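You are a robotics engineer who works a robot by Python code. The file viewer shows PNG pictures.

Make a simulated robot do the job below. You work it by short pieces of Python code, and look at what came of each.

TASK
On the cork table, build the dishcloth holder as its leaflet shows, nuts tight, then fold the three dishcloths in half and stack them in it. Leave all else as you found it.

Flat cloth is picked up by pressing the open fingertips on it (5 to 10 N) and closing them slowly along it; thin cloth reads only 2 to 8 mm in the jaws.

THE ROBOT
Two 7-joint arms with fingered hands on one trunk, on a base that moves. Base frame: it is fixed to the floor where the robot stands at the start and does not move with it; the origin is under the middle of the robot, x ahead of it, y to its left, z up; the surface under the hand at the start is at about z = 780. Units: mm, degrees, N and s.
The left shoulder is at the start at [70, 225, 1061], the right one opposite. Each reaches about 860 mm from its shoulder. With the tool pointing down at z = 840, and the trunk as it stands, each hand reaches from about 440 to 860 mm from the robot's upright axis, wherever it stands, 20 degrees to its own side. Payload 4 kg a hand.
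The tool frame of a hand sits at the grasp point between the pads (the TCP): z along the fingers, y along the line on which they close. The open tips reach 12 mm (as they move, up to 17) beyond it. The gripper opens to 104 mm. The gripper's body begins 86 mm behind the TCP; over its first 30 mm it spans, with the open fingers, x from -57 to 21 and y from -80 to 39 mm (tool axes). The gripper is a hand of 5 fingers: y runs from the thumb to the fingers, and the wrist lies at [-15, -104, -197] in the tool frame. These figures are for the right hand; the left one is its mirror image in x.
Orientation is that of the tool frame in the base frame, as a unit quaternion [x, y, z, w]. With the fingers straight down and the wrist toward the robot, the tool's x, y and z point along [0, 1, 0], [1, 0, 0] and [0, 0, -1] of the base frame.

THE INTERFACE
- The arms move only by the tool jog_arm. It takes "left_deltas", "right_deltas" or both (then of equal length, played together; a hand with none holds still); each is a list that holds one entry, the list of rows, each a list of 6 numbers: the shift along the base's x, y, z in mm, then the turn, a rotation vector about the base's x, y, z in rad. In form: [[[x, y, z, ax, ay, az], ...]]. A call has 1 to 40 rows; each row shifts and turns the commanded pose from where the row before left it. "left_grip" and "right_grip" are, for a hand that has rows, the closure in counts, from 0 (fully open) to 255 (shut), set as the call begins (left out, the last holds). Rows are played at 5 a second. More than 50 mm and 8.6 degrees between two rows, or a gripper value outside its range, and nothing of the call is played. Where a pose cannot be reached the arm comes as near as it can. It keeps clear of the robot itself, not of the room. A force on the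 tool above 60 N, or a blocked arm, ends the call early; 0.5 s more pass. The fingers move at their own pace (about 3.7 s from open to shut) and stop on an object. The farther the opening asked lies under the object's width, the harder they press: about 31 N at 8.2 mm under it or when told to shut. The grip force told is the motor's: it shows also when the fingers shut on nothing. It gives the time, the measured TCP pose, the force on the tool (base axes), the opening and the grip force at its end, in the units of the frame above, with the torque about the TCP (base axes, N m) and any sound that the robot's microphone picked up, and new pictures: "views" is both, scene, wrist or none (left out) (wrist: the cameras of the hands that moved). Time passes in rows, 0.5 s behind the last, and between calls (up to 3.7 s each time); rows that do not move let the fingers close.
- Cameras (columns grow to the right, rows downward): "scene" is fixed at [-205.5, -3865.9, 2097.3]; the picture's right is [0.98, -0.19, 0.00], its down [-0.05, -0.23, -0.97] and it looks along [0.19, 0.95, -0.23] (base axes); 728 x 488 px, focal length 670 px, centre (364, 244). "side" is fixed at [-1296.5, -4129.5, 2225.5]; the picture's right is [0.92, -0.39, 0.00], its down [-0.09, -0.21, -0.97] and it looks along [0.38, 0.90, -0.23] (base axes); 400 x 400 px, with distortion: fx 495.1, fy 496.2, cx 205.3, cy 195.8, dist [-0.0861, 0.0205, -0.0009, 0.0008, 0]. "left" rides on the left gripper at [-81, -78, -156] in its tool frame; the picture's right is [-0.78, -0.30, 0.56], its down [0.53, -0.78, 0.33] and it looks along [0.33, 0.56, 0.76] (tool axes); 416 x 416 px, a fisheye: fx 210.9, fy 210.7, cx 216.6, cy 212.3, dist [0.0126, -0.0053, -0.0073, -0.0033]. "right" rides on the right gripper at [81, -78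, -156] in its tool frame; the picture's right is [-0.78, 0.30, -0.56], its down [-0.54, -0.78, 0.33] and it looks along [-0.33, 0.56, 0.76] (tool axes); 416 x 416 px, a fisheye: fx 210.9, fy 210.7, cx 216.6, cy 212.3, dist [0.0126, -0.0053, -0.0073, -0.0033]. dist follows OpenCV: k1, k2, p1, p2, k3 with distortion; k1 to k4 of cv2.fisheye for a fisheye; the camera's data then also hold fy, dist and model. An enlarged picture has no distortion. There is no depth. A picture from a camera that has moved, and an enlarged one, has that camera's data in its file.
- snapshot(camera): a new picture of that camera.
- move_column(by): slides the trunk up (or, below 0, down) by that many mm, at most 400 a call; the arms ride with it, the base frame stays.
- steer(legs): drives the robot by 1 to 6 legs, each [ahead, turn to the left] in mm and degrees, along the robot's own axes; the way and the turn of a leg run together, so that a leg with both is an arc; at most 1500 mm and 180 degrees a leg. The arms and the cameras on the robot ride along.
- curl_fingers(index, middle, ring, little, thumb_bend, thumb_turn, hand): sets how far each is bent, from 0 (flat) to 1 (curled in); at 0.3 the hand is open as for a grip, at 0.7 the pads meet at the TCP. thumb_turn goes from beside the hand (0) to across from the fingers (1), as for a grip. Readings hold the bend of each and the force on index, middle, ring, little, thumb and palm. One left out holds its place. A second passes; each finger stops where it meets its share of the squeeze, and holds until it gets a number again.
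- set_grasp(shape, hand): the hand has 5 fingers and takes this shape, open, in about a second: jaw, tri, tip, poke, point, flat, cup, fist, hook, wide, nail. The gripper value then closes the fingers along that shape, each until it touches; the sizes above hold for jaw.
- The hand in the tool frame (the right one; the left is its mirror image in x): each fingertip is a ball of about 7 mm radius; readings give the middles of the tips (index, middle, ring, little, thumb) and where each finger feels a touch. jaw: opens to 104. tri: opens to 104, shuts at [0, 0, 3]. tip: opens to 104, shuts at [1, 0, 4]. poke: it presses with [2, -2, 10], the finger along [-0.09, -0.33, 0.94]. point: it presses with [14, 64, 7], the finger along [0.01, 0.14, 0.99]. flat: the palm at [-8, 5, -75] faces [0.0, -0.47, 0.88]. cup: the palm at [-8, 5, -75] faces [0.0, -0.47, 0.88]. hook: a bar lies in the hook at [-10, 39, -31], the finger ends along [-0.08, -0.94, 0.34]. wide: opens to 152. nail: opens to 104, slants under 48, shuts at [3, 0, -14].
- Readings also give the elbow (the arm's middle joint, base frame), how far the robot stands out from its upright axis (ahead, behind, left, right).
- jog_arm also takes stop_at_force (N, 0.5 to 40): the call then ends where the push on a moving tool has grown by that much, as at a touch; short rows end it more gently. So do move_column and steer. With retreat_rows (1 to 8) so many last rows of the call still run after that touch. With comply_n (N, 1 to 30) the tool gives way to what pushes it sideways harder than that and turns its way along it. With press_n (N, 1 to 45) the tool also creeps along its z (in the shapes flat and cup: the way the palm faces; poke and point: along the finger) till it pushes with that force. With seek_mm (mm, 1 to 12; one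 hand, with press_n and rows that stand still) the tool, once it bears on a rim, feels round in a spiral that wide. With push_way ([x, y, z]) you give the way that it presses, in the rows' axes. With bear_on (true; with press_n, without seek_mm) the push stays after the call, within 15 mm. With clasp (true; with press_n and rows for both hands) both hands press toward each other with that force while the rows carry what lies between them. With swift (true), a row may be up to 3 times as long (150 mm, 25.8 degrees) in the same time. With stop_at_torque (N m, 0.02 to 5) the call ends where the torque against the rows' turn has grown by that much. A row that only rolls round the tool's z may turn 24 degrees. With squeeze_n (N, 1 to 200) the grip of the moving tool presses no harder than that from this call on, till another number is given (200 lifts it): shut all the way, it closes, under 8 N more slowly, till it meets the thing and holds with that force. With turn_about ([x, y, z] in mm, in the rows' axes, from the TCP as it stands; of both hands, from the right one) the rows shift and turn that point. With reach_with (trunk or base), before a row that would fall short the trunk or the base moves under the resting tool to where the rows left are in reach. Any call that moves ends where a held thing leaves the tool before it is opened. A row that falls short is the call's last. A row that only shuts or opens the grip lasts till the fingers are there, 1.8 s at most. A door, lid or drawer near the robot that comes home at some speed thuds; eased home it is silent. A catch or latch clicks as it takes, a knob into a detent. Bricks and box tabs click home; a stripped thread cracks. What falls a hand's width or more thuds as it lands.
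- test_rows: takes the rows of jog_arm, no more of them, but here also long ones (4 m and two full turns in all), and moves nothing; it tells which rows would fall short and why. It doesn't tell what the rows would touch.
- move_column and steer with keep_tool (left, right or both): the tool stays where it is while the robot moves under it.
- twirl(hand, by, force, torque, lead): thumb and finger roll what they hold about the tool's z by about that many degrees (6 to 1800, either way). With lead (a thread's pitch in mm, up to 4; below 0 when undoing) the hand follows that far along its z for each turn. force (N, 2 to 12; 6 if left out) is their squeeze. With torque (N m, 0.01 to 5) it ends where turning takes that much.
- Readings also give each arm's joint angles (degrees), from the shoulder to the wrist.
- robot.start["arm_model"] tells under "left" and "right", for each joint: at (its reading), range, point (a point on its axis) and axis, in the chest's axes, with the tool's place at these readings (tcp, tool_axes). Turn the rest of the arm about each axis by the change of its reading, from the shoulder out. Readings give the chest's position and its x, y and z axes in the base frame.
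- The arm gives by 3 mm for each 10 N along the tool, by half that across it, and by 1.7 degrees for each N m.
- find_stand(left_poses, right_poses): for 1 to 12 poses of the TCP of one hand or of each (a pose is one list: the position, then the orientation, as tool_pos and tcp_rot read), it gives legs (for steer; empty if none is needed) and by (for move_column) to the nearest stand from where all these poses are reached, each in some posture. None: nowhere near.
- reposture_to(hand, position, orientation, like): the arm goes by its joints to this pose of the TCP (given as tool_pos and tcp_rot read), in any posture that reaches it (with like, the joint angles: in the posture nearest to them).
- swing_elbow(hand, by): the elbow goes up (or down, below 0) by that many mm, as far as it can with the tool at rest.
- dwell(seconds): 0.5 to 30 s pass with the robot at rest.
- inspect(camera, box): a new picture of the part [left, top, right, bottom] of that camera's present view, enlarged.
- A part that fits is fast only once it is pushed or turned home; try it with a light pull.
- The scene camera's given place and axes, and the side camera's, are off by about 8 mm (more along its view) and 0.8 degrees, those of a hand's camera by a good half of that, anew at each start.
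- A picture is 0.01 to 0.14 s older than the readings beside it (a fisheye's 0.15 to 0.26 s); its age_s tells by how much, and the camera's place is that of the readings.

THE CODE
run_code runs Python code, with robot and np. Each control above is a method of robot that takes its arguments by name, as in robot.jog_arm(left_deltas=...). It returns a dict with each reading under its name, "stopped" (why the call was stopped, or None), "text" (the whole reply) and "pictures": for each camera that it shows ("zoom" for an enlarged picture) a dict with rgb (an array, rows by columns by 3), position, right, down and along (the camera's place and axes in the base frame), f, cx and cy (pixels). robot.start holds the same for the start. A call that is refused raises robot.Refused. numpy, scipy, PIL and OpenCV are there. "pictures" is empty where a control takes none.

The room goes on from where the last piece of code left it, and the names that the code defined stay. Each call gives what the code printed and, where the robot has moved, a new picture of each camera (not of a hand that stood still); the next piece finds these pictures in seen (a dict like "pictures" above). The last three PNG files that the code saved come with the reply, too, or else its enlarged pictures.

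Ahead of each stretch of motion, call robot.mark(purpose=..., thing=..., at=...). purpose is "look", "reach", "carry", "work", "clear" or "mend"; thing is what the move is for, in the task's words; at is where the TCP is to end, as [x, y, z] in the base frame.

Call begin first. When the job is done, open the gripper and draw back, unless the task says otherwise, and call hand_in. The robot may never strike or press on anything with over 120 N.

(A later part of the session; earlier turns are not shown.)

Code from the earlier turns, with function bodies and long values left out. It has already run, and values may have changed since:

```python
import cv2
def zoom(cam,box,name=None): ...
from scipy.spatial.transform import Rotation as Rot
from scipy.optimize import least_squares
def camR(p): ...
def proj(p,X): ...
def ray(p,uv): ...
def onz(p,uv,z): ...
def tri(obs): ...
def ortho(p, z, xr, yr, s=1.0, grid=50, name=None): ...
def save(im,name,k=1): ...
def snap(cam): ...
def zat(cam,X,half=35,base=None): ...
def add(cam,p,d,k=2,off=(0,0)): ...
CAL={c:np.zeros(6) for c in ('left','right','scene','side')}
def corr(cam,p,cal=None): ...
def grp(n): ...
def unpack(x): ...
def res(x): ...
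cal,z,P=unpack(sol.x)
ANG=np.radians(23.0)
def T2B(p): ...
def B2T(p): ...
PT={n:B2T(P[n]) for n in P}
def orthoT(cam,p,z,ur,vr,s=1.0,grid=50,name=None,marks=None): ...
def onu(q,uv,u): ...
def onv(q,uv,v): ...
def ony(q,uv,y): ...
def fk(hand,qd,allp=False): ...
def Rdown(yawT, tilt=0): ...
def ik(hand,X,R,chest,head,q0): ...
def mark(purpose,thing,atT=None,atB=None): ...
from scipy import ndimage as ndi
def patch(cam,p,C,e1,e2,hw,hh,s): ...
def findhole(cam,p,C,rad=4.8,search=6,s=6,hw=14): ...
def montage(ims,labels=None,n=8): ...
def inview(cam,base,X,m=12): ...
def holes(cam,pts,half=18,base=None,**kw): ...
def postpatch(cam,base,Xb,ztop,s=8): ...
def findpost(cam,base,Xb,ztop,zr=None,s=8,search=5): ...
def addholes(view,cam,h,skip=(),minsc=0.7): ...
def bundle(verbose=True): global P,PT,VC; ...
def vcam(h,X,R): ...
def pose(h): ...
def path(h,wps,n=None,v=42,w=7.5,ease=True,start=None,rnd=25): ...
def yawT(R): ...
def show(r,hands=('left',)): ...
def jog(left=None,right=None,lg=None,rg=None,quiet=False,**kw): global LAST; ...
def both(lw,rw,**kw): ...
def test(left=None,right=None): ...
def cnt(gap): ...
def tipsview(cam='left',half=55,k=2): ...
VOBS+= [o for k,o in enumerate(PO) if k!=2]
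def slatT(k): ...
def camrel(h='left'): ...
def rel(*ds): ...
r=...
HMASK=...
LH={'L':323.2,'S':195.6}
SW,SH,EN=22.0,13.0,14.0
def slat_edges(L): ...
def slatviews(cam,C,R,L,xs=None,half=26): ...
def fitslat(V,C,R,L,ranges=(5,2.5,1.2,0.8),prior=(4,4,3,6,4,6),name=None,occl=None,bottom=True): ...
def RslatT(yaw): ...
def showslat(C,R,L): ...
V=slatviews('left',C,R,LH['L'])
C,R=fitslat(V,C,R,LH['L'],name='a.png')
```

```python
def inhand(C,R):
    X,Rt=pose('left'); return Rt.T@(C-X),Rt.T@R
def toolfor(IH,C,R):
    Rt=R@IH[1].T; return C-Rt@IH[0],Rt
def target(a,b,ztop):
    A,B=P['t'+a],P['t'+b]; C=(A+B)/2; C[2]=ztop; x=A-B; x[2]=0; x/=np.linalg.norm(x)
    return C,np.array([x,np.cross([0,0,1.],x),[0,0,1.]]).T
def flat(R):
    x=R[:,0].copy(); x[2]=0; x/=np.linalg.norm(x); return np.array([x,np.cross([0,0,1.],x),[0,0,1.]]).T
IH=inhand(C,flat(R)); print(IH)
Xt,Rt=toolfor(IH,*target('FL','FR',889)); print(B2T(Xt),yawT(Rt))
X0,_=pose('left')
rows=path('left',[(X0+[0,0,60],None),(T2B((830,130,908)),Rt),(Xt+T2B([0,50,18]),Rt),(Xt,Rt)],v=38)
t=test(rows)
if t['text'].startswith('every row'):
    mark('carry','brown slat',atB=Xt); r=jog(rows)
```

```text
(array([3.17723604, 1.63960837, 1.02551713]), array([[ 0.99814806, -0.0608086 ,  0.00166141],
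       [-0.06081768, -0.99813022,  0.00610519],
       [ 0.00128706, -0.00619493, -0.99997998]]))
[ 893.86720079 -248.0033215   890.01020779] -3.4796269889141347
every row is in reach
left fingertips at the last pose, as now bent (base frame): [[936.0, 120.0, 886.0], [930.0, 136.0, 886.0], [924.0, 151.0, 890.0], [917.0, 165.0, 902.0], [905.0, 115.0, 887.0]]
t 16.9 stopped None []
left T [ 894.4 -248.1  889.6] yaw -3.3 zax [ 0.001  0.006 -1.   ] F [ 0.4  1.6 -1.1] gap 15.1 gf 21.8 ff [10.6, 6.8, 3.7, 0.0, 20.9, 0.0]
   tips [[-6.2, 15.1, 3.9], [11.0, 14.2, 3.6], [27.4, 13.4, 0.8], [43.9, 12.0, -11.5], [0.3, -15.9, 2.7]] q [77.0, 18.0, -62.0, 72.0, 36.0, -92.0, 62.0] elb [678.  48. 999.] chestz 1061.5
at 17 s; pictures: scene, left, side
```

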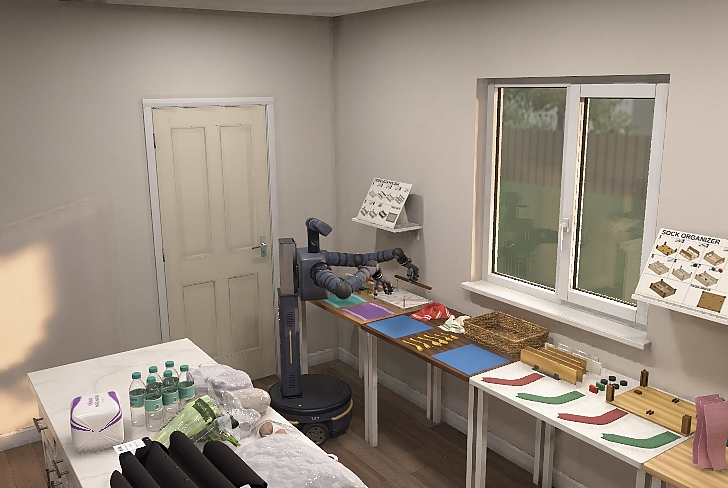

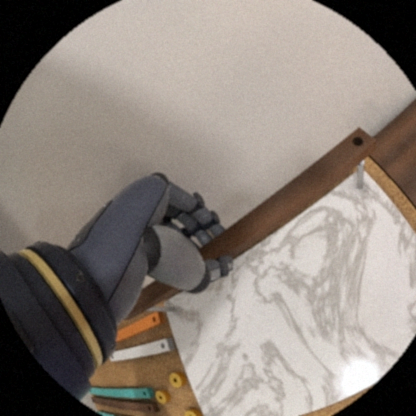

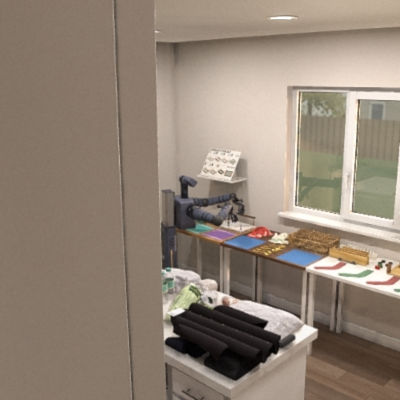

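```python
CUR={c:np.zeros(6) for c in CAL}
def corr(cam,p,cal=None):
    c=(cal or CAL)[cam]+CUR[cam]; q=dict(p); R=camR(p)
    q['right'],q['down'],q['along']=Rot.from_rotvec(c[:3]).as_matrix()@R
    q['position']=np.array(p['position'],float)+R.T@c[3:]
    return q
hl,i1,l1=holes('left',{n:P[n] for n in ('N1','N2','N3','N4','O1R','W1R','T2R','B1R','T1R')},half=20)
ims=[];lab=[];PO=[]
base=snap('left')
for a in ('FR','FL','NR','NL'):
    if inview('left',base,P['t'+a]):
        o,vis=findpost('left',base,P['b'+a],P['t'+a][2],zr=[(825,840),(803,820)]); ims.append(vis); lab.append(a); print(a,[x[2] for x in o])
        for p,uv,c in o: PO.append(('left3','left',p,'t'+a,uv,'line'))
save(montage(ims,lab),'b.png'); save(montage(i1,l1),'a.png')
X,Rt=pose('left'); C,R=X+Rt@IH[0],Rt@IH[1]
V=slatviews('left',C,R,LH['L'],xs=[-161,-110,-50,90,150])+slatviews('right',C,R,LH['L'],xs=[-155,155],half=18)+slatviews('scene',C,R,LH['L'],xs=[0],half=25)
C,R=fitslat(V[:-1],C,R,LH['L'],name='c.png'); showslat(C,R,LH['L'])
```

```text
left N3 [747.9  27.  792.5] [-0.3 -1.4] 1.04
left N4 [778.6 -30.1 792.5] [-0.3 -1.2] 0.99
left O1R [896.1 -24.7 792.3] [-0.6 -1.2] 0.86
left W1R [844.4 -27.9 792.3] [-0.4 -1.2] 0.81
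left T2R [758.5  75.7 792.3] [-0.1 -1.4] 0.84
FR [np.float64(0.45), np.float64(0.45)]
FL [np.float64(-0.15), np.float64(-0.0)]
fit n 386 med 0.36 x [-0.19  0.13 -0.91  0.94 -0.58  0.72]
holes +x [893.5 -83.6 890. ]  -x [ 898.6 -406.7  885.3] yaw 0.9 pitch 0.83 roll 1.21
at 17 s; pictures: b.png, a.png, c.png
```

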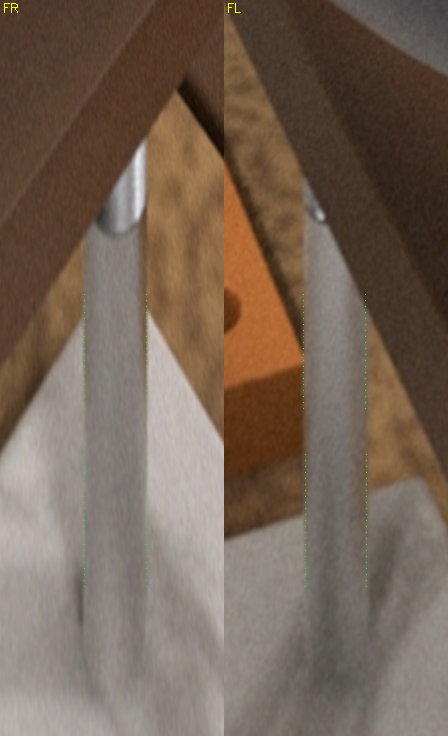

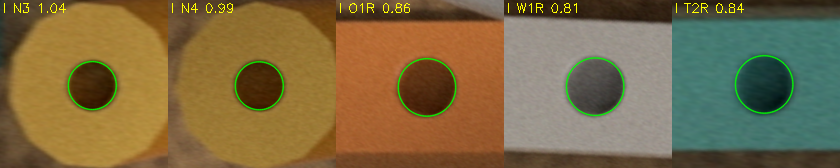

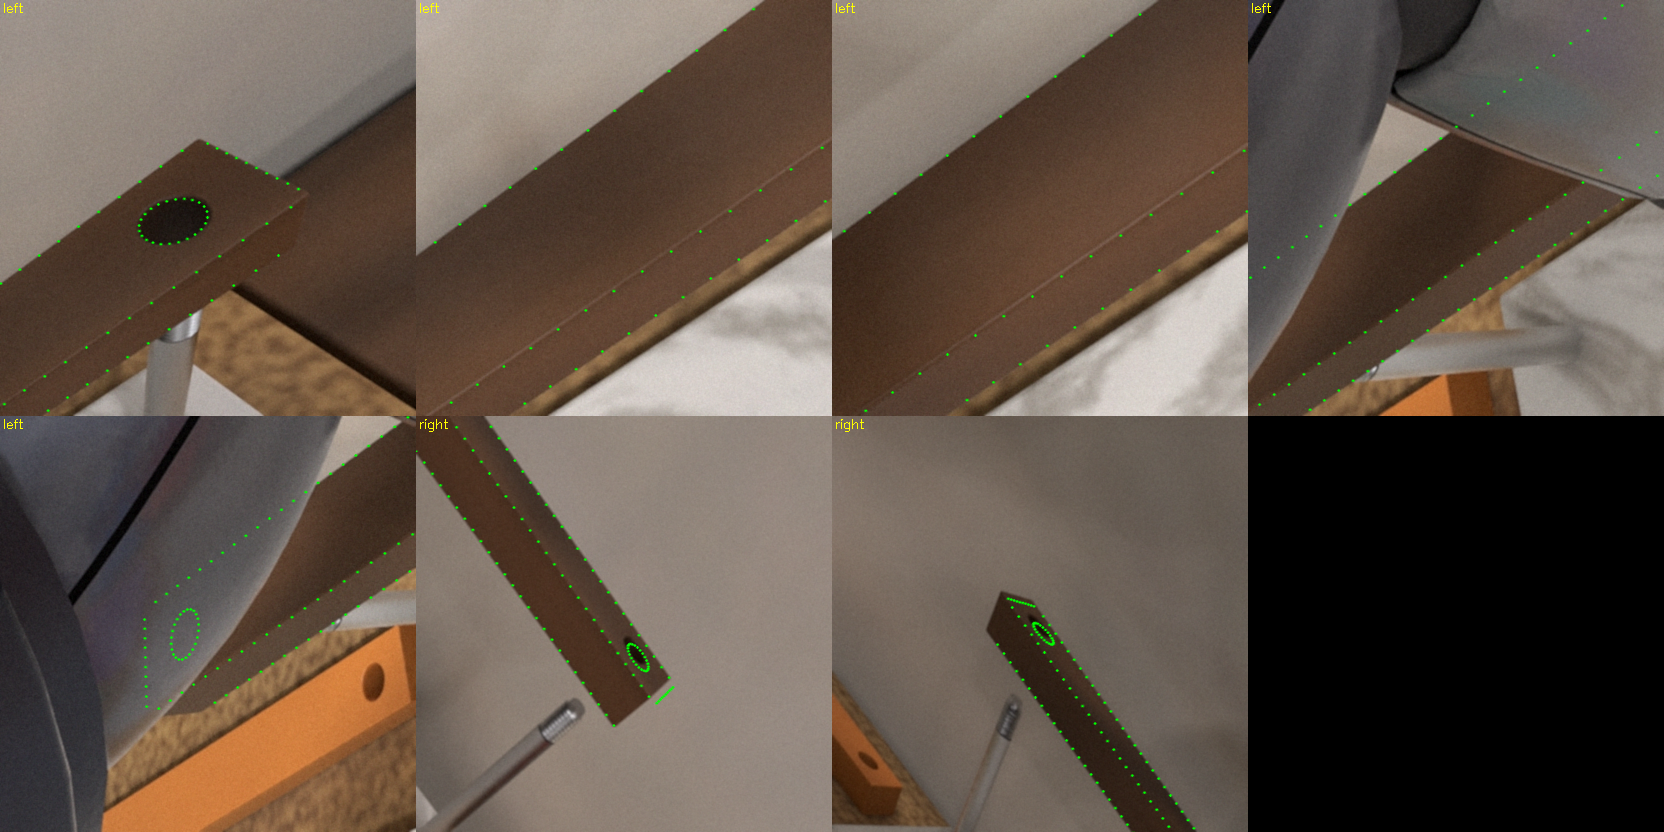

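```python
addholes('left3','left',hl); VOBS+=PO
PO=[];ims=[];lab=[]
base=snap('right'); print(base['position'],VOBS[[o[0] for o in VOBS].index('right2')][2]['position'])
for a in ('NL','FL','NR','FR'):
    o,vis=findpost('right',base,P['b'+a],P['t'+a][2],search=2); ims.append(vis); lab.append(a); print(a,[x[2] for x in o])
    for p,uv,c in o: PO.append(('right3','right',p,'t'+a,uv,'line'))
hr,i2,l2=holes('right',{n:P[n] for n in ('N1','N2','N3','N4')})
VOBS+=PO; addholes('right3','right',hr)
save(montage(ims,lab),'b.png')
bundle()
CUR['left']=VC['left3'].copy(); CUR['right']=VC['right3'].copy()
for VV in (V[:5],V[5:7],V[:7]):
    C2,R2=fitslat(VV,C+R@[1,0,0],R,LH['L'],ranges=(4,3,2,1.2,0.8),name='c.png'); showslat(C2,R2,LH['L'])
```

```text
[ 515.7 -235.5 1085.6] [ 515.6 -235.7 1085.7]
NL [np.float64(1.0), np.float64(-0.9)]
FL [np.float64(-0.9), np.float64(-0.8)]
NR [np.float64(-0.35), np.float64(-0.4)]
FR [np.float64(-0.75), np.float64(-0.9)]
right N1 [659.9  23.6 792.5] [-1.1  0.5] 0.84
right N2 [702.8 -30.  792.5] [-1.2  0.2] 0.89
right N3 [747.2  29.  792.5] [-0.9  0.6] 0.86
right N4 [777.8 -28.4 792.5] [-1.1  0.4] 0.88
{'left': (array([ 0.23, -0.22, -0.18]), array([-3.2,  0.9, -3.4])), 'right': (array([ 0.24,  0.22, -0.22]), array([-7.1, -0. ,  0.6])), 'scene': (array([-0.36, -0.27, -0.58]), array([-0.4, -2.9, -2.7]))} {'slat': np.float64(792.1), 'nut': np.float64(792.2), 'pb': np.float64(796.8), 'pt': np.float64(864.1), 'cloth': np.float64(779.3)}
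plate 22.99 [323.3  195.66] rms 0.56
left0 [ 0.01 -0.01  0.01] [ 0.1  0.3 -0.1]
left1 [ 0.   -0.01 -0.04] [-0.  -0.5  1.4]
left2 [-0.   -0.01  0.04] [ 0.1  0.2 -0.9]
left3 [-0.    0.02 -0.02] [-0.2 -0.1 -0.1]
right0 [0.03 0.06 0.04] [-0.2  0.5 -0.3]
right1 [0.02 0.01 0.01] [-0.1 -0.3  0.6]
right2 [-0.06 -0.01 -0.03] [ 0.2 -0.1 -0.2]
right3 [ 0.02 -0.05 -0.03] [ 0. -0. -0.]
{'B1L': [722.9, 404.1], 'B1R': [723.2, 80.8], 'B2L': [801.7, 390.5], 'B2R': [802.0, 67.2], 'CgFL': [631.2, 392.7], 'CgFR': [631.1, 144.2], 'CpFL': [631.4, -176.4], 'CpFR': [633.0, -424.3], 'CpNL': [380.3, -173.8], 'CpNR': [380.5, -422.8], 'CtFL': [636.2, 103.8], 'CtFR': [628.0, -144.5], 'CtNL': [383.7, 113.8], 'CtNR': [376.5, -133.6], 'N1': [661.0, 23.1], 'N2': [704.0, -30.2], 'N3': [748.1, 28.4], 'N4': [778.9, -28.9], 'O1L': [896.3, 172.1], 'O1R': [896.6, -23.6], 'O2L': [901.2, 411.4], 'O2R': [903.3, 215.7], 'T1L': [668.9, 400.6], 'T1R': [678.3, 77.5], 'T2L': [758.3, 400.4], 'T2R': [758.7, 77.1], 'W1L': [853.6, 168.7], 'W1R': [844.9, -26.7], 'W2L': [853.2, 411.0], 'W2R': [852.9, 215.4], 'tNL': [700.1, -83.4], 'tNR': [700.1, -406.7], 'tFL': [895.7, -83.4], 'tFR': [895.7, -406.7]}
fit n 214 med 0.3 x [-0.17 -0.21  0.2   0.72  0.31 -0.22]
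holes +x [894.3 -82.8 889.3]  -x [ 898.2 -405.9  886.4] yaw 0.69 pitch 0.51 roll 1.93
fit n 212 med 0.22 x [ 0.88  3.04  1.48 -0.01  0.37 -0.95]
holes +x [893.1 -81.8 890.5]  -x [ 892.9 -405.   888. ] yaw -0.04 pitch 0.44 roll 1.21
fit n 411 med 0.42 x [ 0.6  -0.07  0.43  0.1   0.05 -0.08]
holes +x [893.8 -82.  890.3]  -x [ 898.4 -405.2  885.9] yaw 0.82 pitch 0.78 roll 1.31
at 17 s; pictures: b.png, c.png
```

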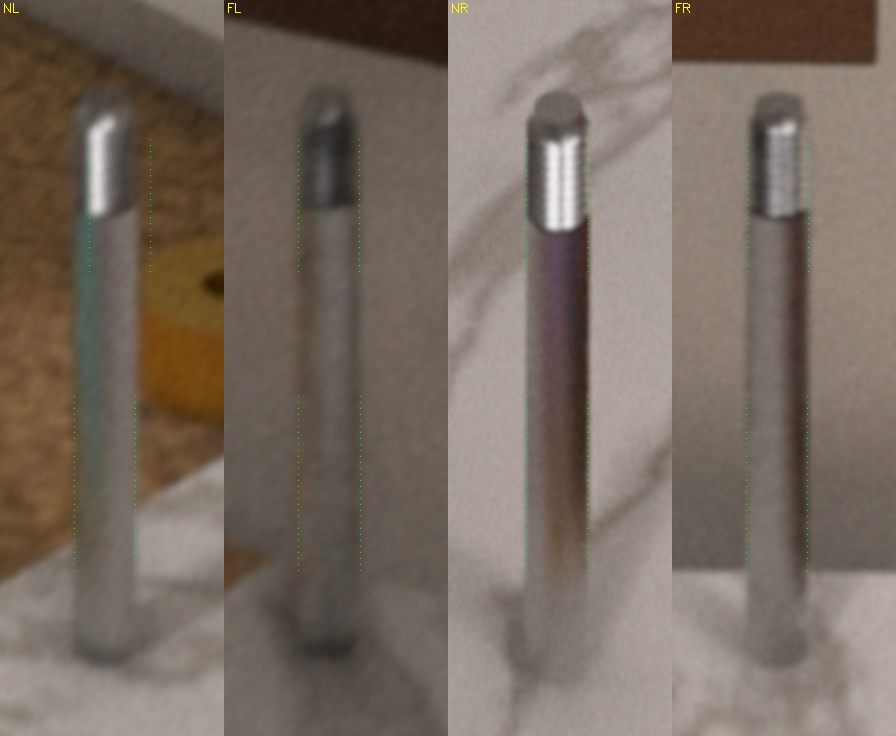

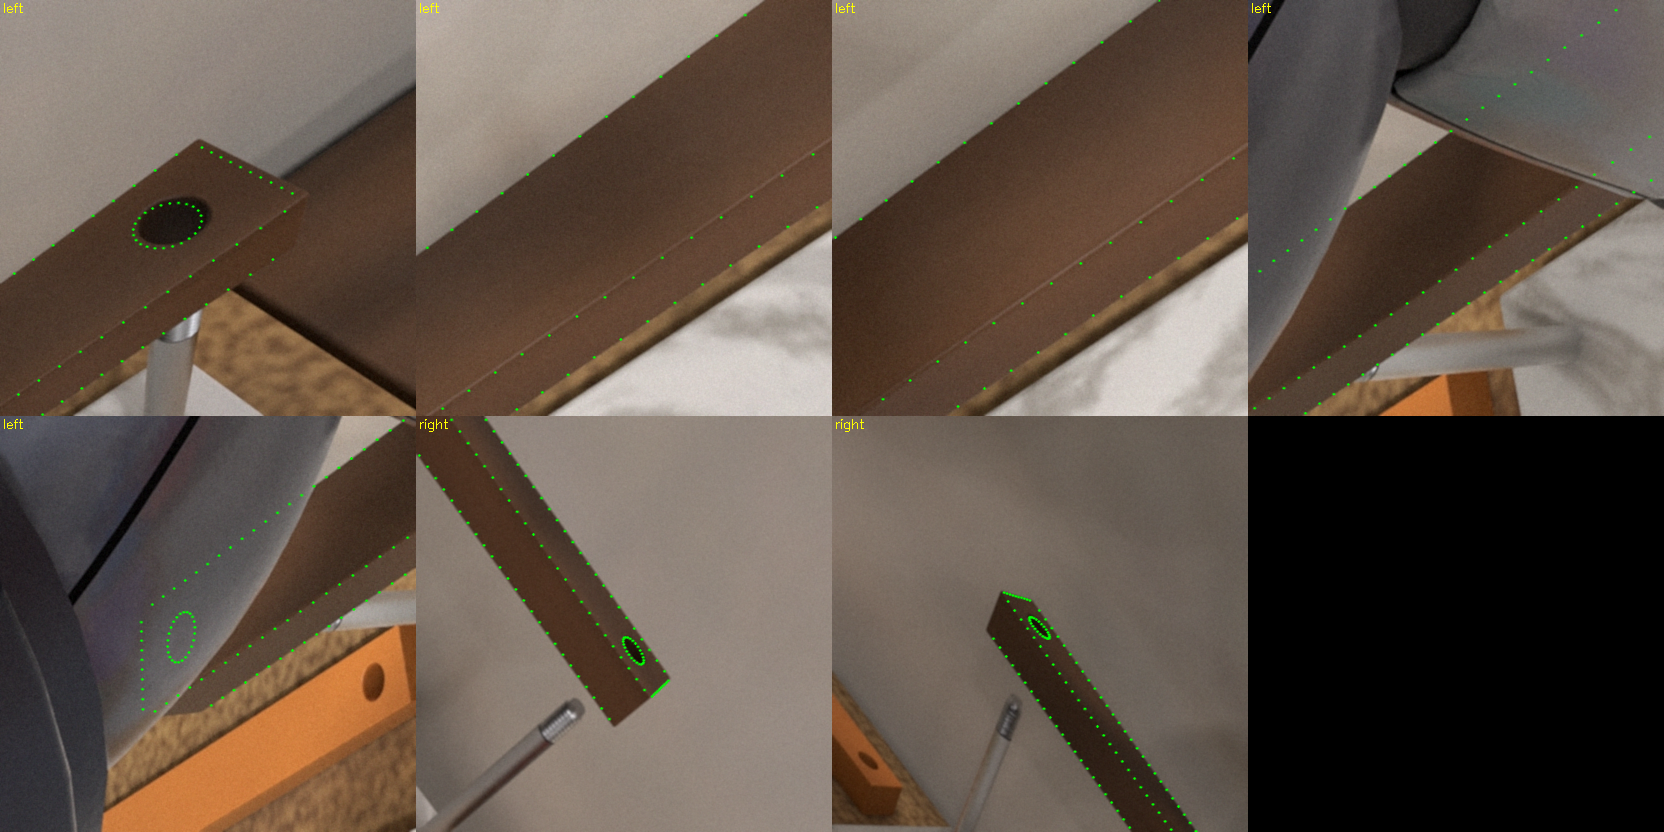

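```python
def findpost2(cam,base,a,zlow=None,ztop=True,zthr=True,search=2.5,zhi=None,s=8):
    Xb=P['b'+a]; zt=P['t'+a][2]
    p,C,e1,im=postpatch(cam,base,Xb,zt,s); q=corr(cam,p)
    d=q['position']-P['t'+a]; te=d[2]/np.hypot(d[0],d[1])
    g=ndi.gaussian_filter(im.astype(float),(3,1.2,0)); gx=np.sqrt((np.gradient(g,axis=1)**2).sum(2))
    row=lambda z:(C[2]-z+46)*s
    z0=(zlow or Xb[2])+6+2*te; z1=zhi or zt-4
    r0,r1=int(row(z1)),int(row(z0)); pr=np.sqrt(gx[r0:r1]).mean(0); xs=(np.arange(len(pr))+.5)/s-14
    cs=np.arange(-search,search,0.05); sc=np.array([np.interp(c-3.85,xs,pr)*np.interp(c+3.85,xs,pr) for c in cs]); c=cs[sc.argmax()]
    vis=im.copy(); out=[]
    for dd in (-3.85,3.85): vis[r0:r1:6,int((c+dd+14)*s)]=(0,255,0)
    X=C+e1*c; X[2]=(z0+z1)/2; out.append((cam,p,'t'+a,proj(q,X),'line',0)); rep=[round(c,2)]
    g=ndi.gaussian_filter(im.astype(float),(1.5,1.5,0)); gy=np.sqrt((np.gradient(g,axis=0)**2).sum(2))
    for use,zz,rad,sg in ((ztop,zt,2.95,1),(zthr,zt-13.2,3.85,-1)):
        if not use: continue
        ll=np.linspace(-0.8,0.8,17)*rad; dz=np.arange(-2,2,0.1)
        def cur(e): return row(zz+e+sg*te*np.sqrt(rad**2-ll**2))-.5,(c+ll+14)*s-.5
        sc=[np.sqrt(ndi.map_coordinates(gy,cur(e),order=1)).mean() for e in dz]; e=dz[int(np.argmax(sc))]
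        for y_,x_ in zip(*cur(e)): vis[int(round(y_)),int(round(x_))]=(255,0,0)
        X=C+e1*c; X[2]=zz+e; out.append((cam,p,'t'+a,proj(q,X),'pt',zz-zt)); rep.append(round(e,2))
    print(cam,a,[float(x) for x in rep])
    return out,vis
def localize(cam,posts,marks=(),name=None,pri=(0.08,0.6)):
    CUR[cam]=np.zeros(6); base=snap(cam); O=[]; ims=[]; lab=[]
    for a,kw in posts.items():
        if inview(cam,base,P['t'+a]-[0,0,20],4):
            o,vis=findpost2(cam,base,a,**kw); O+=o; ims.append(vis[40:]); lab.append(cam+a)
    if marks:
        h,_,_=holes(cam,{n:P[n] for n in marks},base=base,search=3)
        O+=[(cam,p,n,uv,'pt',0) for n,(p,uv,X,sc) in h.items() if sc>0.7]
    def rs(x):
        CUR[cam]=x; o=[]
        for _,p,n,uv,kind,dz in O:
            q=corr(cam,p); d=ray(q,uv); e1=np.cross(d,[0,0,1.]); e1/=np.linalg.norm(e1); e2=np.cross(d,e1); D=P[n]+[0,0,dz]-q['position']
            o+=[D@e1/(0.2 if kind=='line' else 0.5),0 if kind=='line' else D@e2/0.35]
        return np.r_[o,x[:3]/np.radians(pri[0]),x[3:]/pri[1]]
    s=least_squares(rs,np.zeros(6),loss='soft_l1',x_scale=[.001]*3+[1]*3); CUR[cam]=s.x.copy()
    print(cam,'view',np.degrees(s.x[:3]).round(2),s.x[3:].round(2),'res',s.fun[:-6].round(1))
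    return ims,lab
_se=slat_edges
def slat_edges(L):
    Pt,Tn,NA,NB,Wt=_se(L); W=Wt.copy(); lg=Tn[:,0]==1; W[lg&(Wt==1)]=0.61; W[lg&(Wt==0.5)]=0.2; W[Wt==2]=4; W[~lg&(Wt==1)]=3
    return Pt,Tn,NA,NB,W
def correct(C,R,Cn,Rn):
    # one row that takes the slat from (C,R) to (Cn,Rn)
    X,_=pose('left'); D=Rn@R.T
    return np.r_[Cn+D@(X-C)-X,Rot.from_matrix(D).as_rotvec()]
def split(row,n): return [[float(a)/n for a in row]]*n
mark('carry','brown slat',(894,-249.3,884.6))
r=jog(split(np.r_[T2B([-0.3,-1.25,-5]),0,0,np.radians(-0.71)],2))
def measure_long(a,b,zlow=None,marks=('N3','N4','N1','N2'),Cg=None,Rg=None):
    i1,l1=localize('left',{a:dict(ztop=False,zthr=False,zhi=835,zlow=zlow),b:dict(ztop=False,zthr=False,zhi=843,zlow=zlow)},marks)
    i2,l2=localize('right',{k:dict(zlow=zlow) for k in ('NL','FL','NR','FR')})
    save(montage(i1+i2,l1+l2),'b.png')
    X,Rt=pose('left'); C,R=X+Rt@IH[0],Rt@IH[1]
    V=slatviews('left',C,R,LH['L'],xs=[-161,-100,-50,90,150])+slatviews('right',C,R,LH['L'],xs=[-155,155],half=18)
    C1,R1=fitslat([v for v in V if v[0]=='left'],C,R,LH['L'],ranges=(4,3,2,1.2,0.8)); showslat(C1,R1,LH['L'])
    C,R=fitslat(V,C1,R1,LH['L'],ranges=(3,2,1.5,1.2),name='c.png'); showslat(C,R,LH['L'])
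    print('posts',PT['t'+a].round(1),PT['t'+b].round(1))
    return C,R
X,Rt=pose('left'); IH=inhand(C2+T2B([-0.3,-1.25,-5]),Rot.from_euler('z',-0.71,degrees=True).as_matrix()@R2)
C,R=measure_long('FL','FR')
```

```text
t 17.5 stopped None []
left T [ 894.1 -249.4  884.9] yaw -3.78 zax [ 0.002  0.004 -1.   ] F [ 0.4  0.  -0.4] gap 15.1 gf 22.1 ff [10.5, 6.8, 3.7, 0.0, 21.0, 0.0]
   tips [[-6.2, 15.1, 3.9], [11.0, 14.2, 3.6], [27.4, 13.4, 0.8], [43.9, 12.0, -11.5], [0.6, -16.4, 2.9]] q [76.0, 18.0, -63.0, 72.0, 36.0, -91.0, 62.0] elb [678.  48. 996.] chestz 1061.5
left FL [0.55]
left FR [0.65]
left N3 [748.9  25.6 792.2] [ 0.8 -2.7] 1.04
left N4 [779.4 -31.4 792.2] [ 0.5 -2.6] 0.98
left view [ 0.06  0.06 -0.03] [-0.81  0.14 -0.38] res [ 0.1  0.  -0.   0.  -0.3 -0.1 -0.1 -0.5]
right NL [-0.45, -2.0, 0.4]
right FL [-0.45, 0.6, 0.7]
right NR [-0.15, -0.6, -0.3]
right FR [-0.55, 0.8, 0.5]
right view [ 0.08  0.03 -0.01] [ 0.28 -0.37  0.04] res [ 0.2  0.   0.  -5.8  0.1  0.4 -0.3  0.  -0.2  0.3 -0.2  0.5 -0.5  0.
 -0.2 -1.7 -0.2 -0.9  0.7  0.   0.3  1.1  0.3  0.3]
fit n 213 med 0.32 x [ 0.03  0.37  1.21  0.97  0.26 -0.02]
holes +x [895.2 -83.2 885.8]  -x [ 895.7 -406.4  882.9] yaw 0.1 pitch 0.52 roll 2.28
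fit n 398 med 0.6 x [ 0.42  0.34  0.58 -0.59 -0.    0.01]
holes +x [894.8 -82.8 886.4]  -x [ 895.4 -406.   883.5] yaw 0.11 pitch 0.52 roll 1.69
posts [895.7 -83.4 864.1] [ 895.7 -406.7  864.1]
at 18 s; pictures: scene, left, side, b.png, c.png
```

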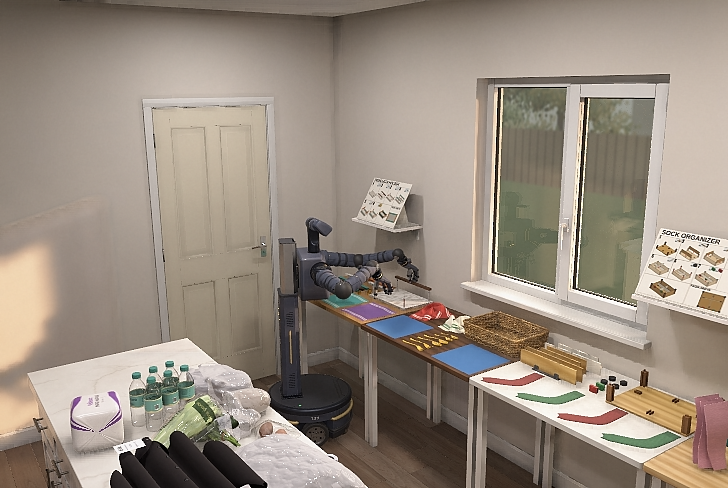

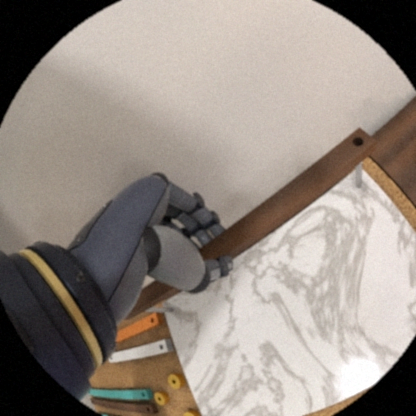

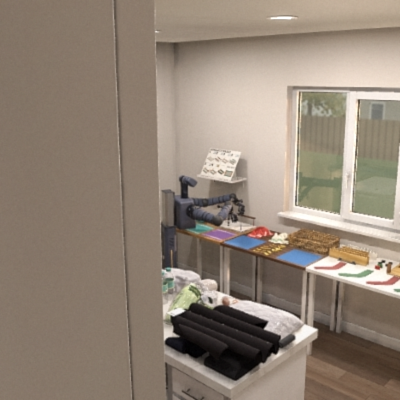

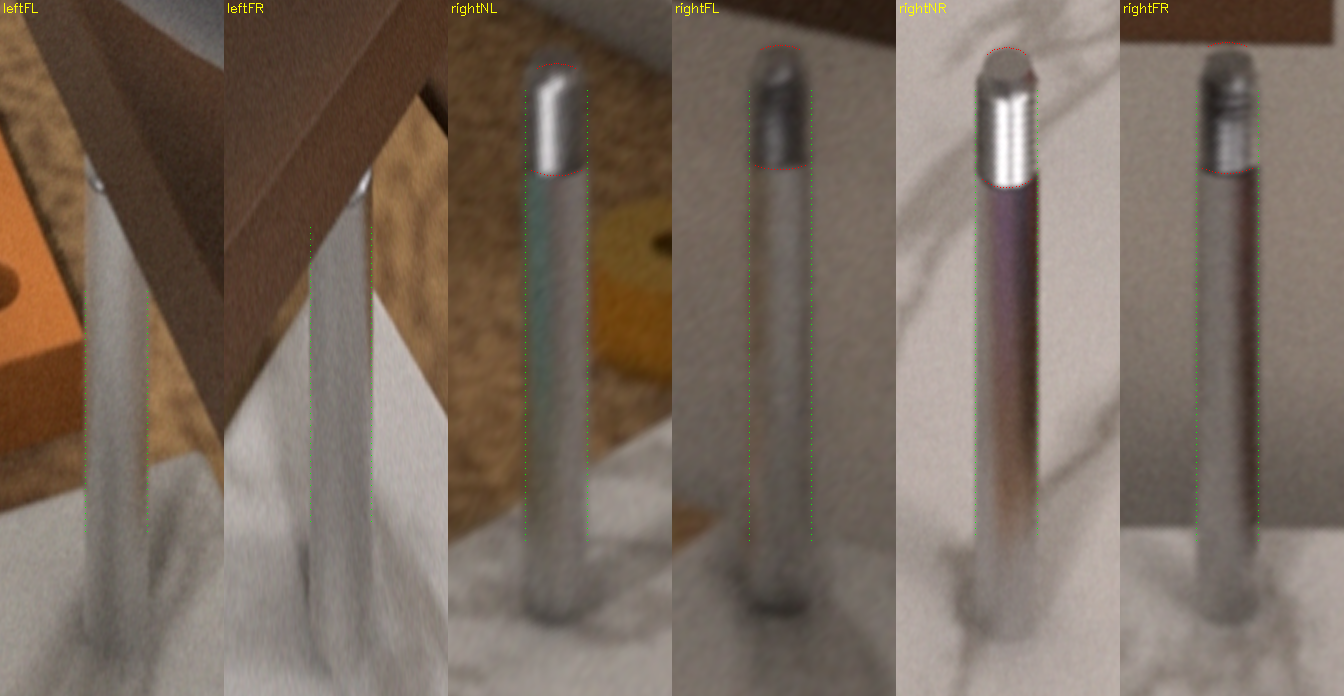

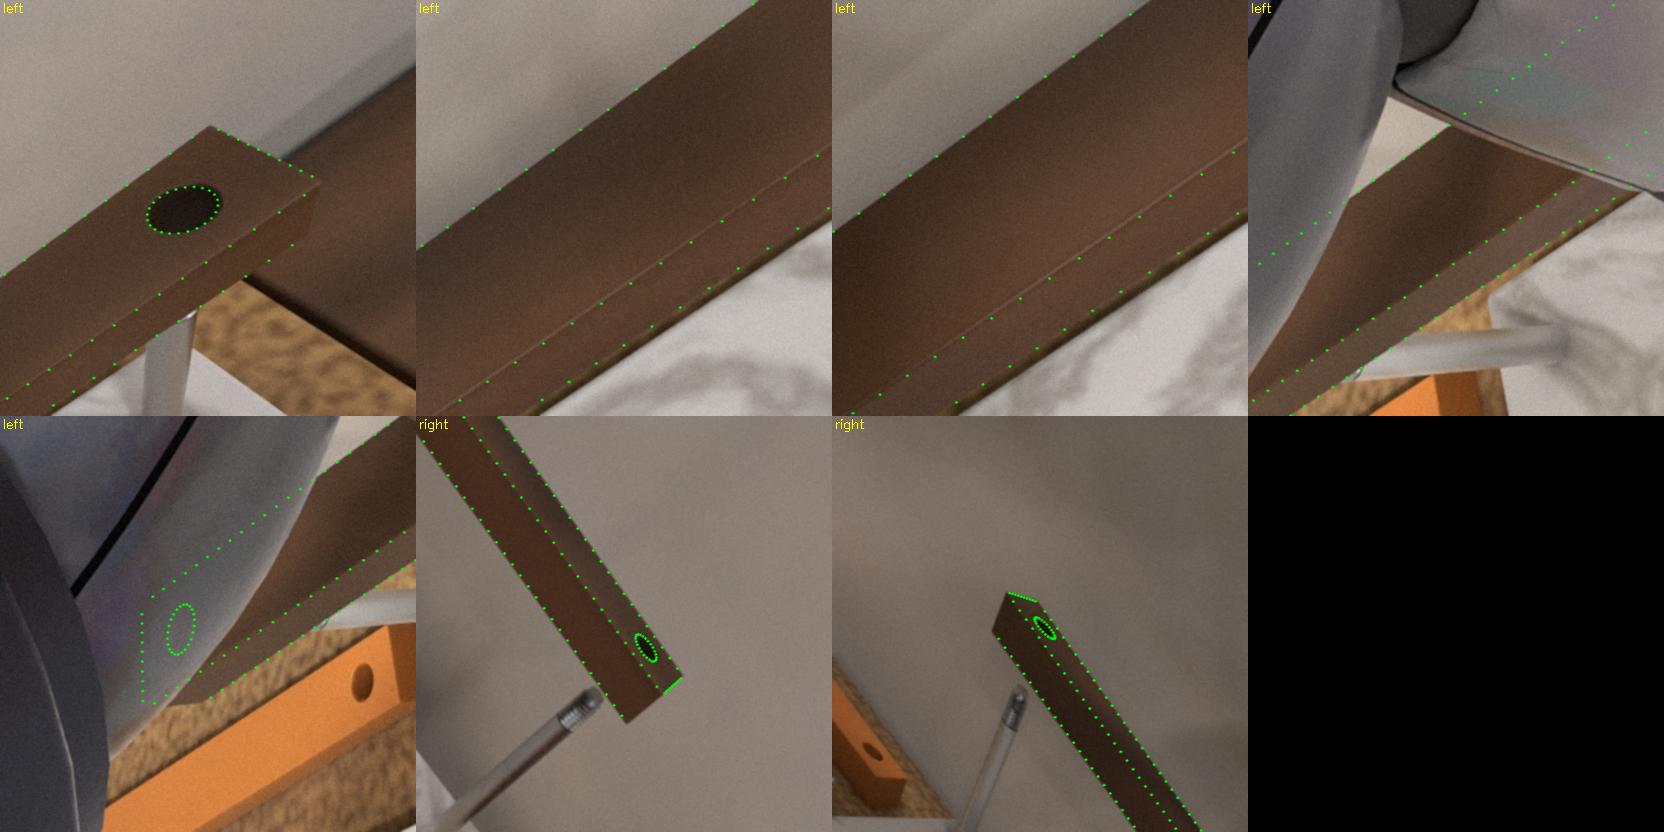

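```python
IH=inhand(C,R)
mark('carry','brown slat',(894.9,-249.9,868))
r=jog(rel((0.8,-0.5,-2),(0,0,-3),(0,0,-3),(0,0,-3),(0,0,-3),(0,0,-3)),stop_at_force=6)
def quick(L=LH['L'],cams=('left','right'),name='c.png'):
    X,Rt=pose('left'); C,R=X+Rt@IH[0],Rt@IH[1]; V=[]
    for cam in cams: V+=slatviews(cam,C,R,L,xs=[-L/2,L/2] if cam=='right' else [-L/2,-L/4,L/4+10],half=18 if cam=='right' else 26)
    C,R=fitslat(V,C,R,L,ranges=(4,3,2,1.2),name=name); showslat(C,R,L); return C,R
C,R=quick()
```

```text
t 19.2 stopped None []
left T [ 894.6 -249.6  867.6] yaw -3.78 zax [ 0.002  0.004 -1.   ] F [1.  0.9 0.5] gap 15.1 gf 22.1 ff [10.5, 6.8, 3.7, 0.0, 20.9, 0.0]
   tips [[-6.2, 15.1, 3.9], [11.0, 14.2, 3.6], [27.4, 13.4, 0.8], [43.9, 12.0, -11.5], [0.6, -16.4, 2.9]] q [75.0, 18.0, -63.0, 72.0, 35.0, -90.0, 62.0] elb [675.  49. 987.] chestz 1061.5
fit n 329 med 0.4 x [-0.13 -1.19 -1.74 -0.27 -0.17  0.15]
holes +x [896.  -83.1 867.9]  -x [ 897.5 -406.3  863.9] yaw 0.25 pitch 0.7 roll 1.42
at 19 s; pictures: scene, left, side, c.png
```

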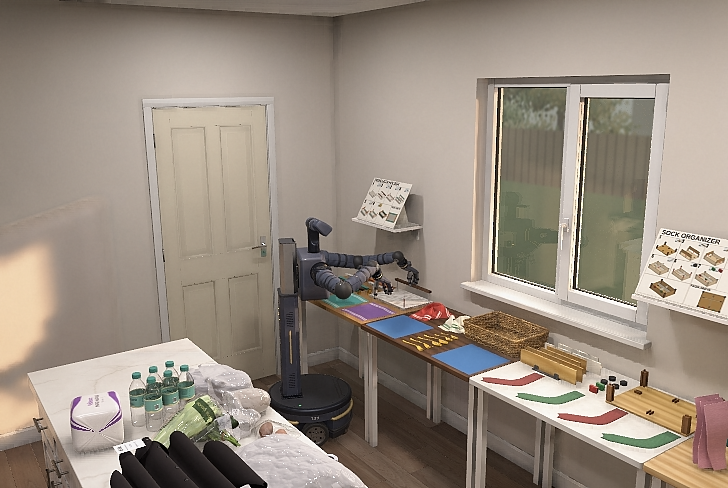

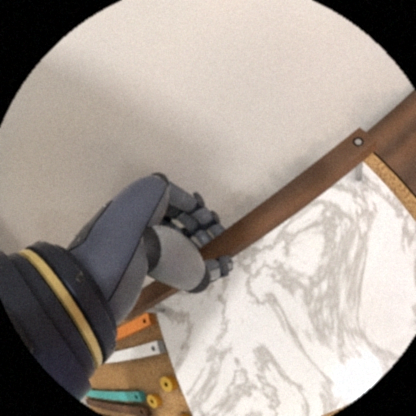

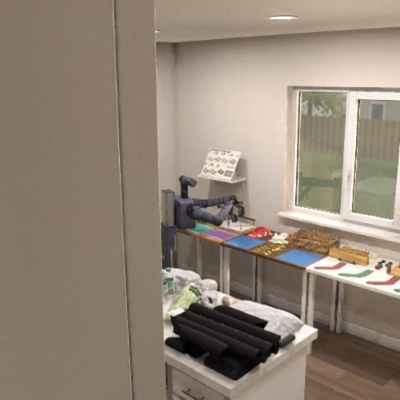

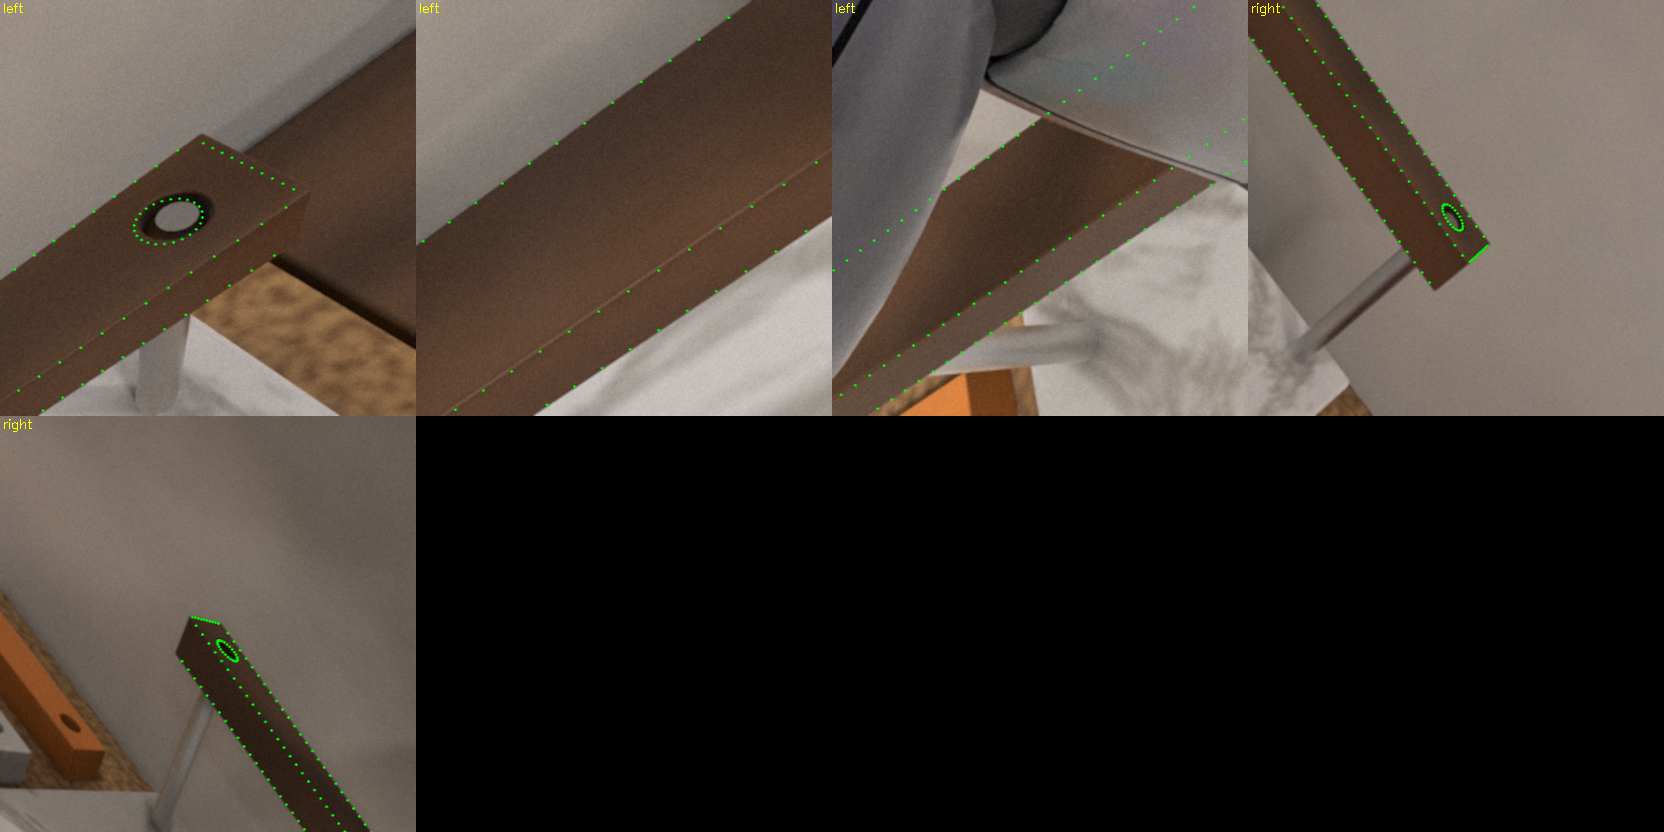

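```python
mark('carry','brown slat',(894.6,-249.6,810.5))
r=jog(rel(*([(0,0,-5,-0.05,0,0)]*10+[(0,0,-3),(0,0,-2),(0,0,-2),(0,0,-1.5)])),stop_at_force=7)
C,R=quick()
```

```text
t 22.3 stopped None []
left T [ 894.5 -250.   810.3] yaw -3.78 zax [ 0.005 -0.004 -1.   ] F [-0.6  1.7  2. ] gap 15.1 gf 22.7 ff [10.4, 6.2, 3.9, 0.1, 21.3, 0.0]
   tips [[-6.1, 14.8, 3.9], [11.0, 13.2, 3.3], [27.8, 12.7, 1.7], [43.9, 12.0, -11.5], [0.6, -16.4, 2.9]] q [70.0, 18.0, -66.0, 72.0, 32.0, -84.0, 65.0] elb [669.  55. 961.] chestz 1061.4
fit n 332 med 0.66 x [ 0.31 -0.83 -1.67 -0.56 -0.17  0.35]
holes +x [895.  -83.1 809.3]  -x [ 897.6 -406.3  807.9] yaw 0.45 pitch 0.25 roll 0.99
at 22 s; pictures: scene, left, side, c.png
```

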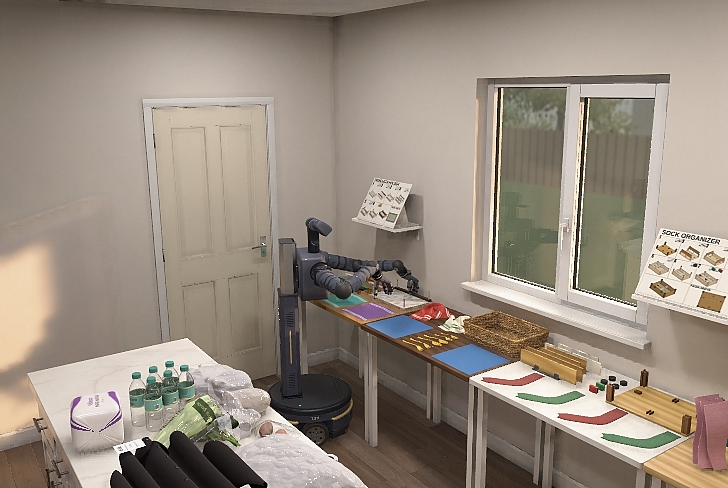

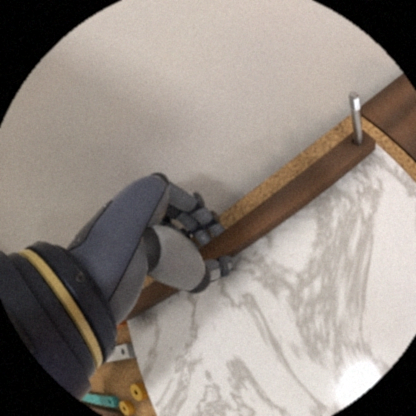

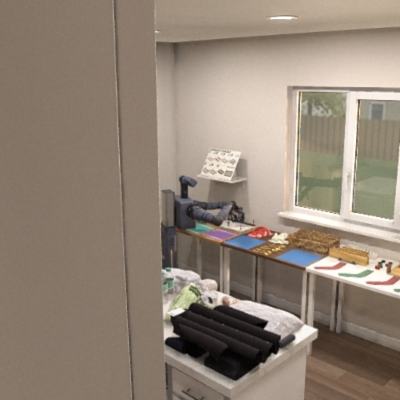

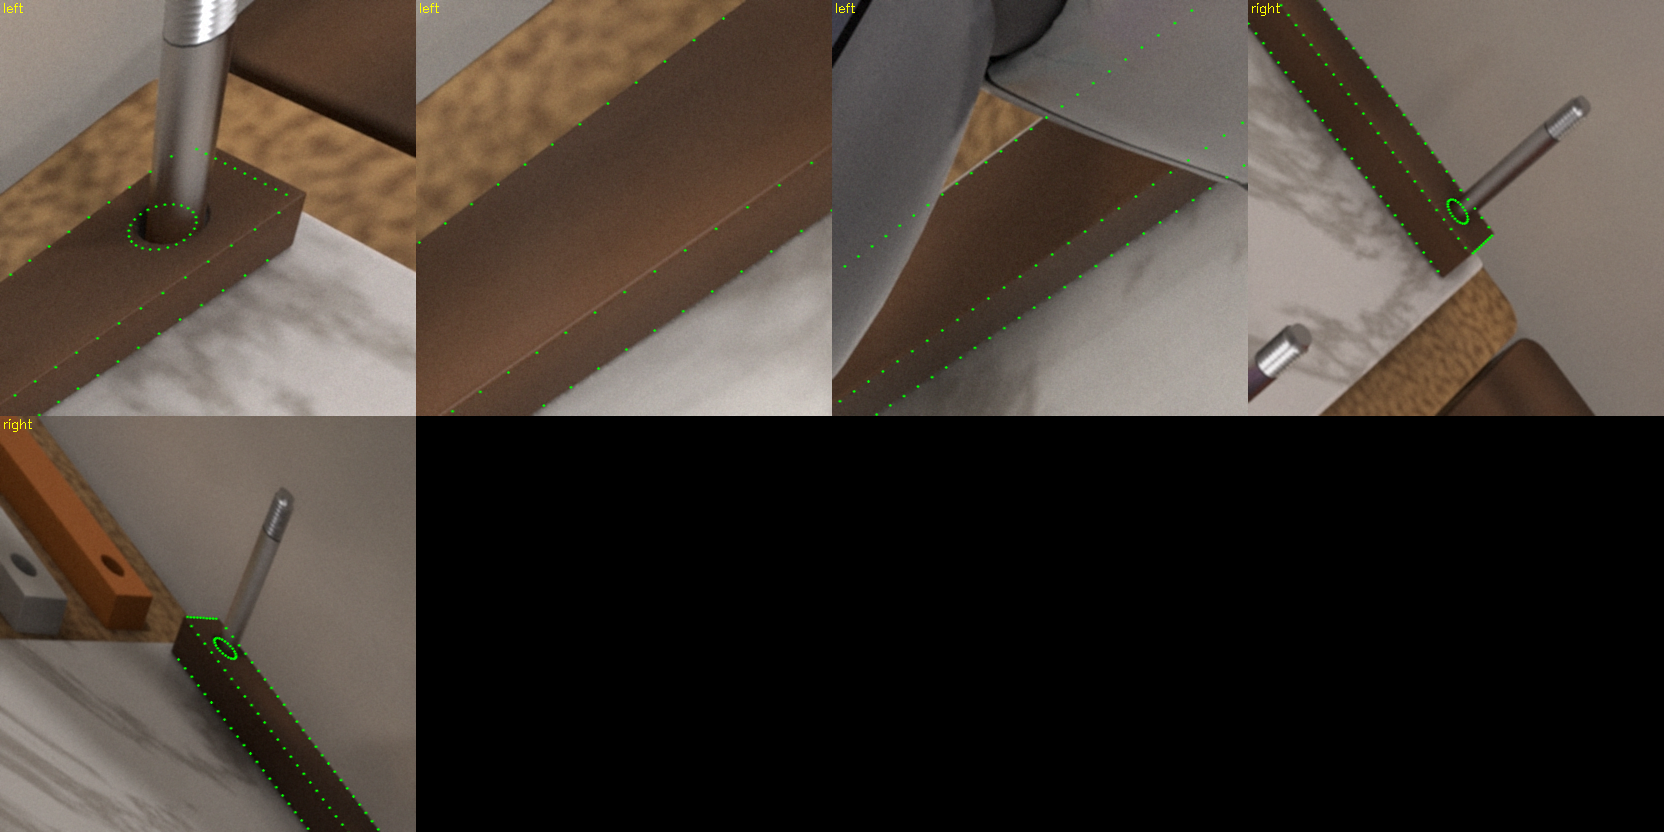

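```python
Z6=[0.0]*6
c,y=slatT('B1'); g=np.array([c[0]-2.2,c[1]-3,818]); print(c,y)
X0,_=pose('left')
rows=path('left',[(X0+[0,0,45],None),(T2B((860,-150,895)),None),(T2B((740,170,880)),Rdown(y)),(T2B(g+[0,0,25]),None),(T2B(g),None)],v=42)
t=test(rows)
if t['text'].startswith('every row'):
    mark('clear','brown slat',atB=X0); r=jog([Z6],lg=190,quiet=True); print(r['left_finger_gap'],r['left_finger forces'])
    mark('reach','second brown slat',g); r=jog(rows)
CUR['left']=np.zeros(6)
hl,i1,l1=holes('left',{n:P[n] for n in ('B1L','B1R','T1L','T1R','T2L','T2R','N3','N4','W1L','W1R','O1L','O1R','O2R')},half=22)
save(montage(i1,l1),'a.png')
```

```text
[723.04964422 242.40686593 792.0649547 ] 0.03574764065946899
every row is in reach
left fingertips at the last pose, as now bent (base frame): [[586.0, 504.0, 813.0], [579.0, 518.0, 813.0], [571.0, 533.0, 816.0], [564.0, 547.0, 829.0], [555.0, 496.0, 814.0]]
28.3 [0.0, 0.6, 0.0, 0.0, 0.8, 0.0]
t 27.4 stopped None []
left T [721.2 239.7 816.6] yaw -0.41 zax [-0.006 -0.006 -1.   ] F [0.  0.5 0.4] gap 24.4 gf 0.1 ff [0.0, 0.0, 0.0, 0.1, 0.0, 0.0]
   tips [[-5.9, 20.6, 4.0], [10.7, 20.1, 4.9], [27.9, 20.7, 0.2], [42.2, 22.4, -12.3], [-0.1, -20.4, 3.5]] q [50.0, 117.0, -74.0, 129.0, 56.0, -38.0, 60.0] elb [ 385.  410. 1151.] chestz 1061.4
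left B1L [722.3 401.4 792.1] [-0.7 -2.7] 1.0
left B1R [722.6  81.6 792.1] [-0.5  0.9] 1.02
left T1L [669.1 397.8 792.1] [ 0.1 -2.8] 0.88
left T1R [678.2  78.3 792.1] [-0.1  0.9] 1.09
left T2L [756.1 402.4 792.1] [-2.2  2. ] 0.1
left T2R [757.5  78.1 792.1] [-1.2  1. ] 1.02
left N3 [747.2  29.9 792.2] [-1.   1.6] 1.01
left W1L [851.3 168.5 792.1] [-2.3 -0.2] 0.83
left W1R [842.4 -24.1 792.1] [-2.5  2.6] 0.77
left O1L [893.5 171.8 792.1] [-2.8 -0.3] 0.87
left O1R [893.3 -20.9 792.1] [-3.3  2.7] 0.88
left O2R [900.6 215.1 792.1] [-2.7 -0.7] 0.85
at 27 s; pictures: scene, left, side, a.png
```

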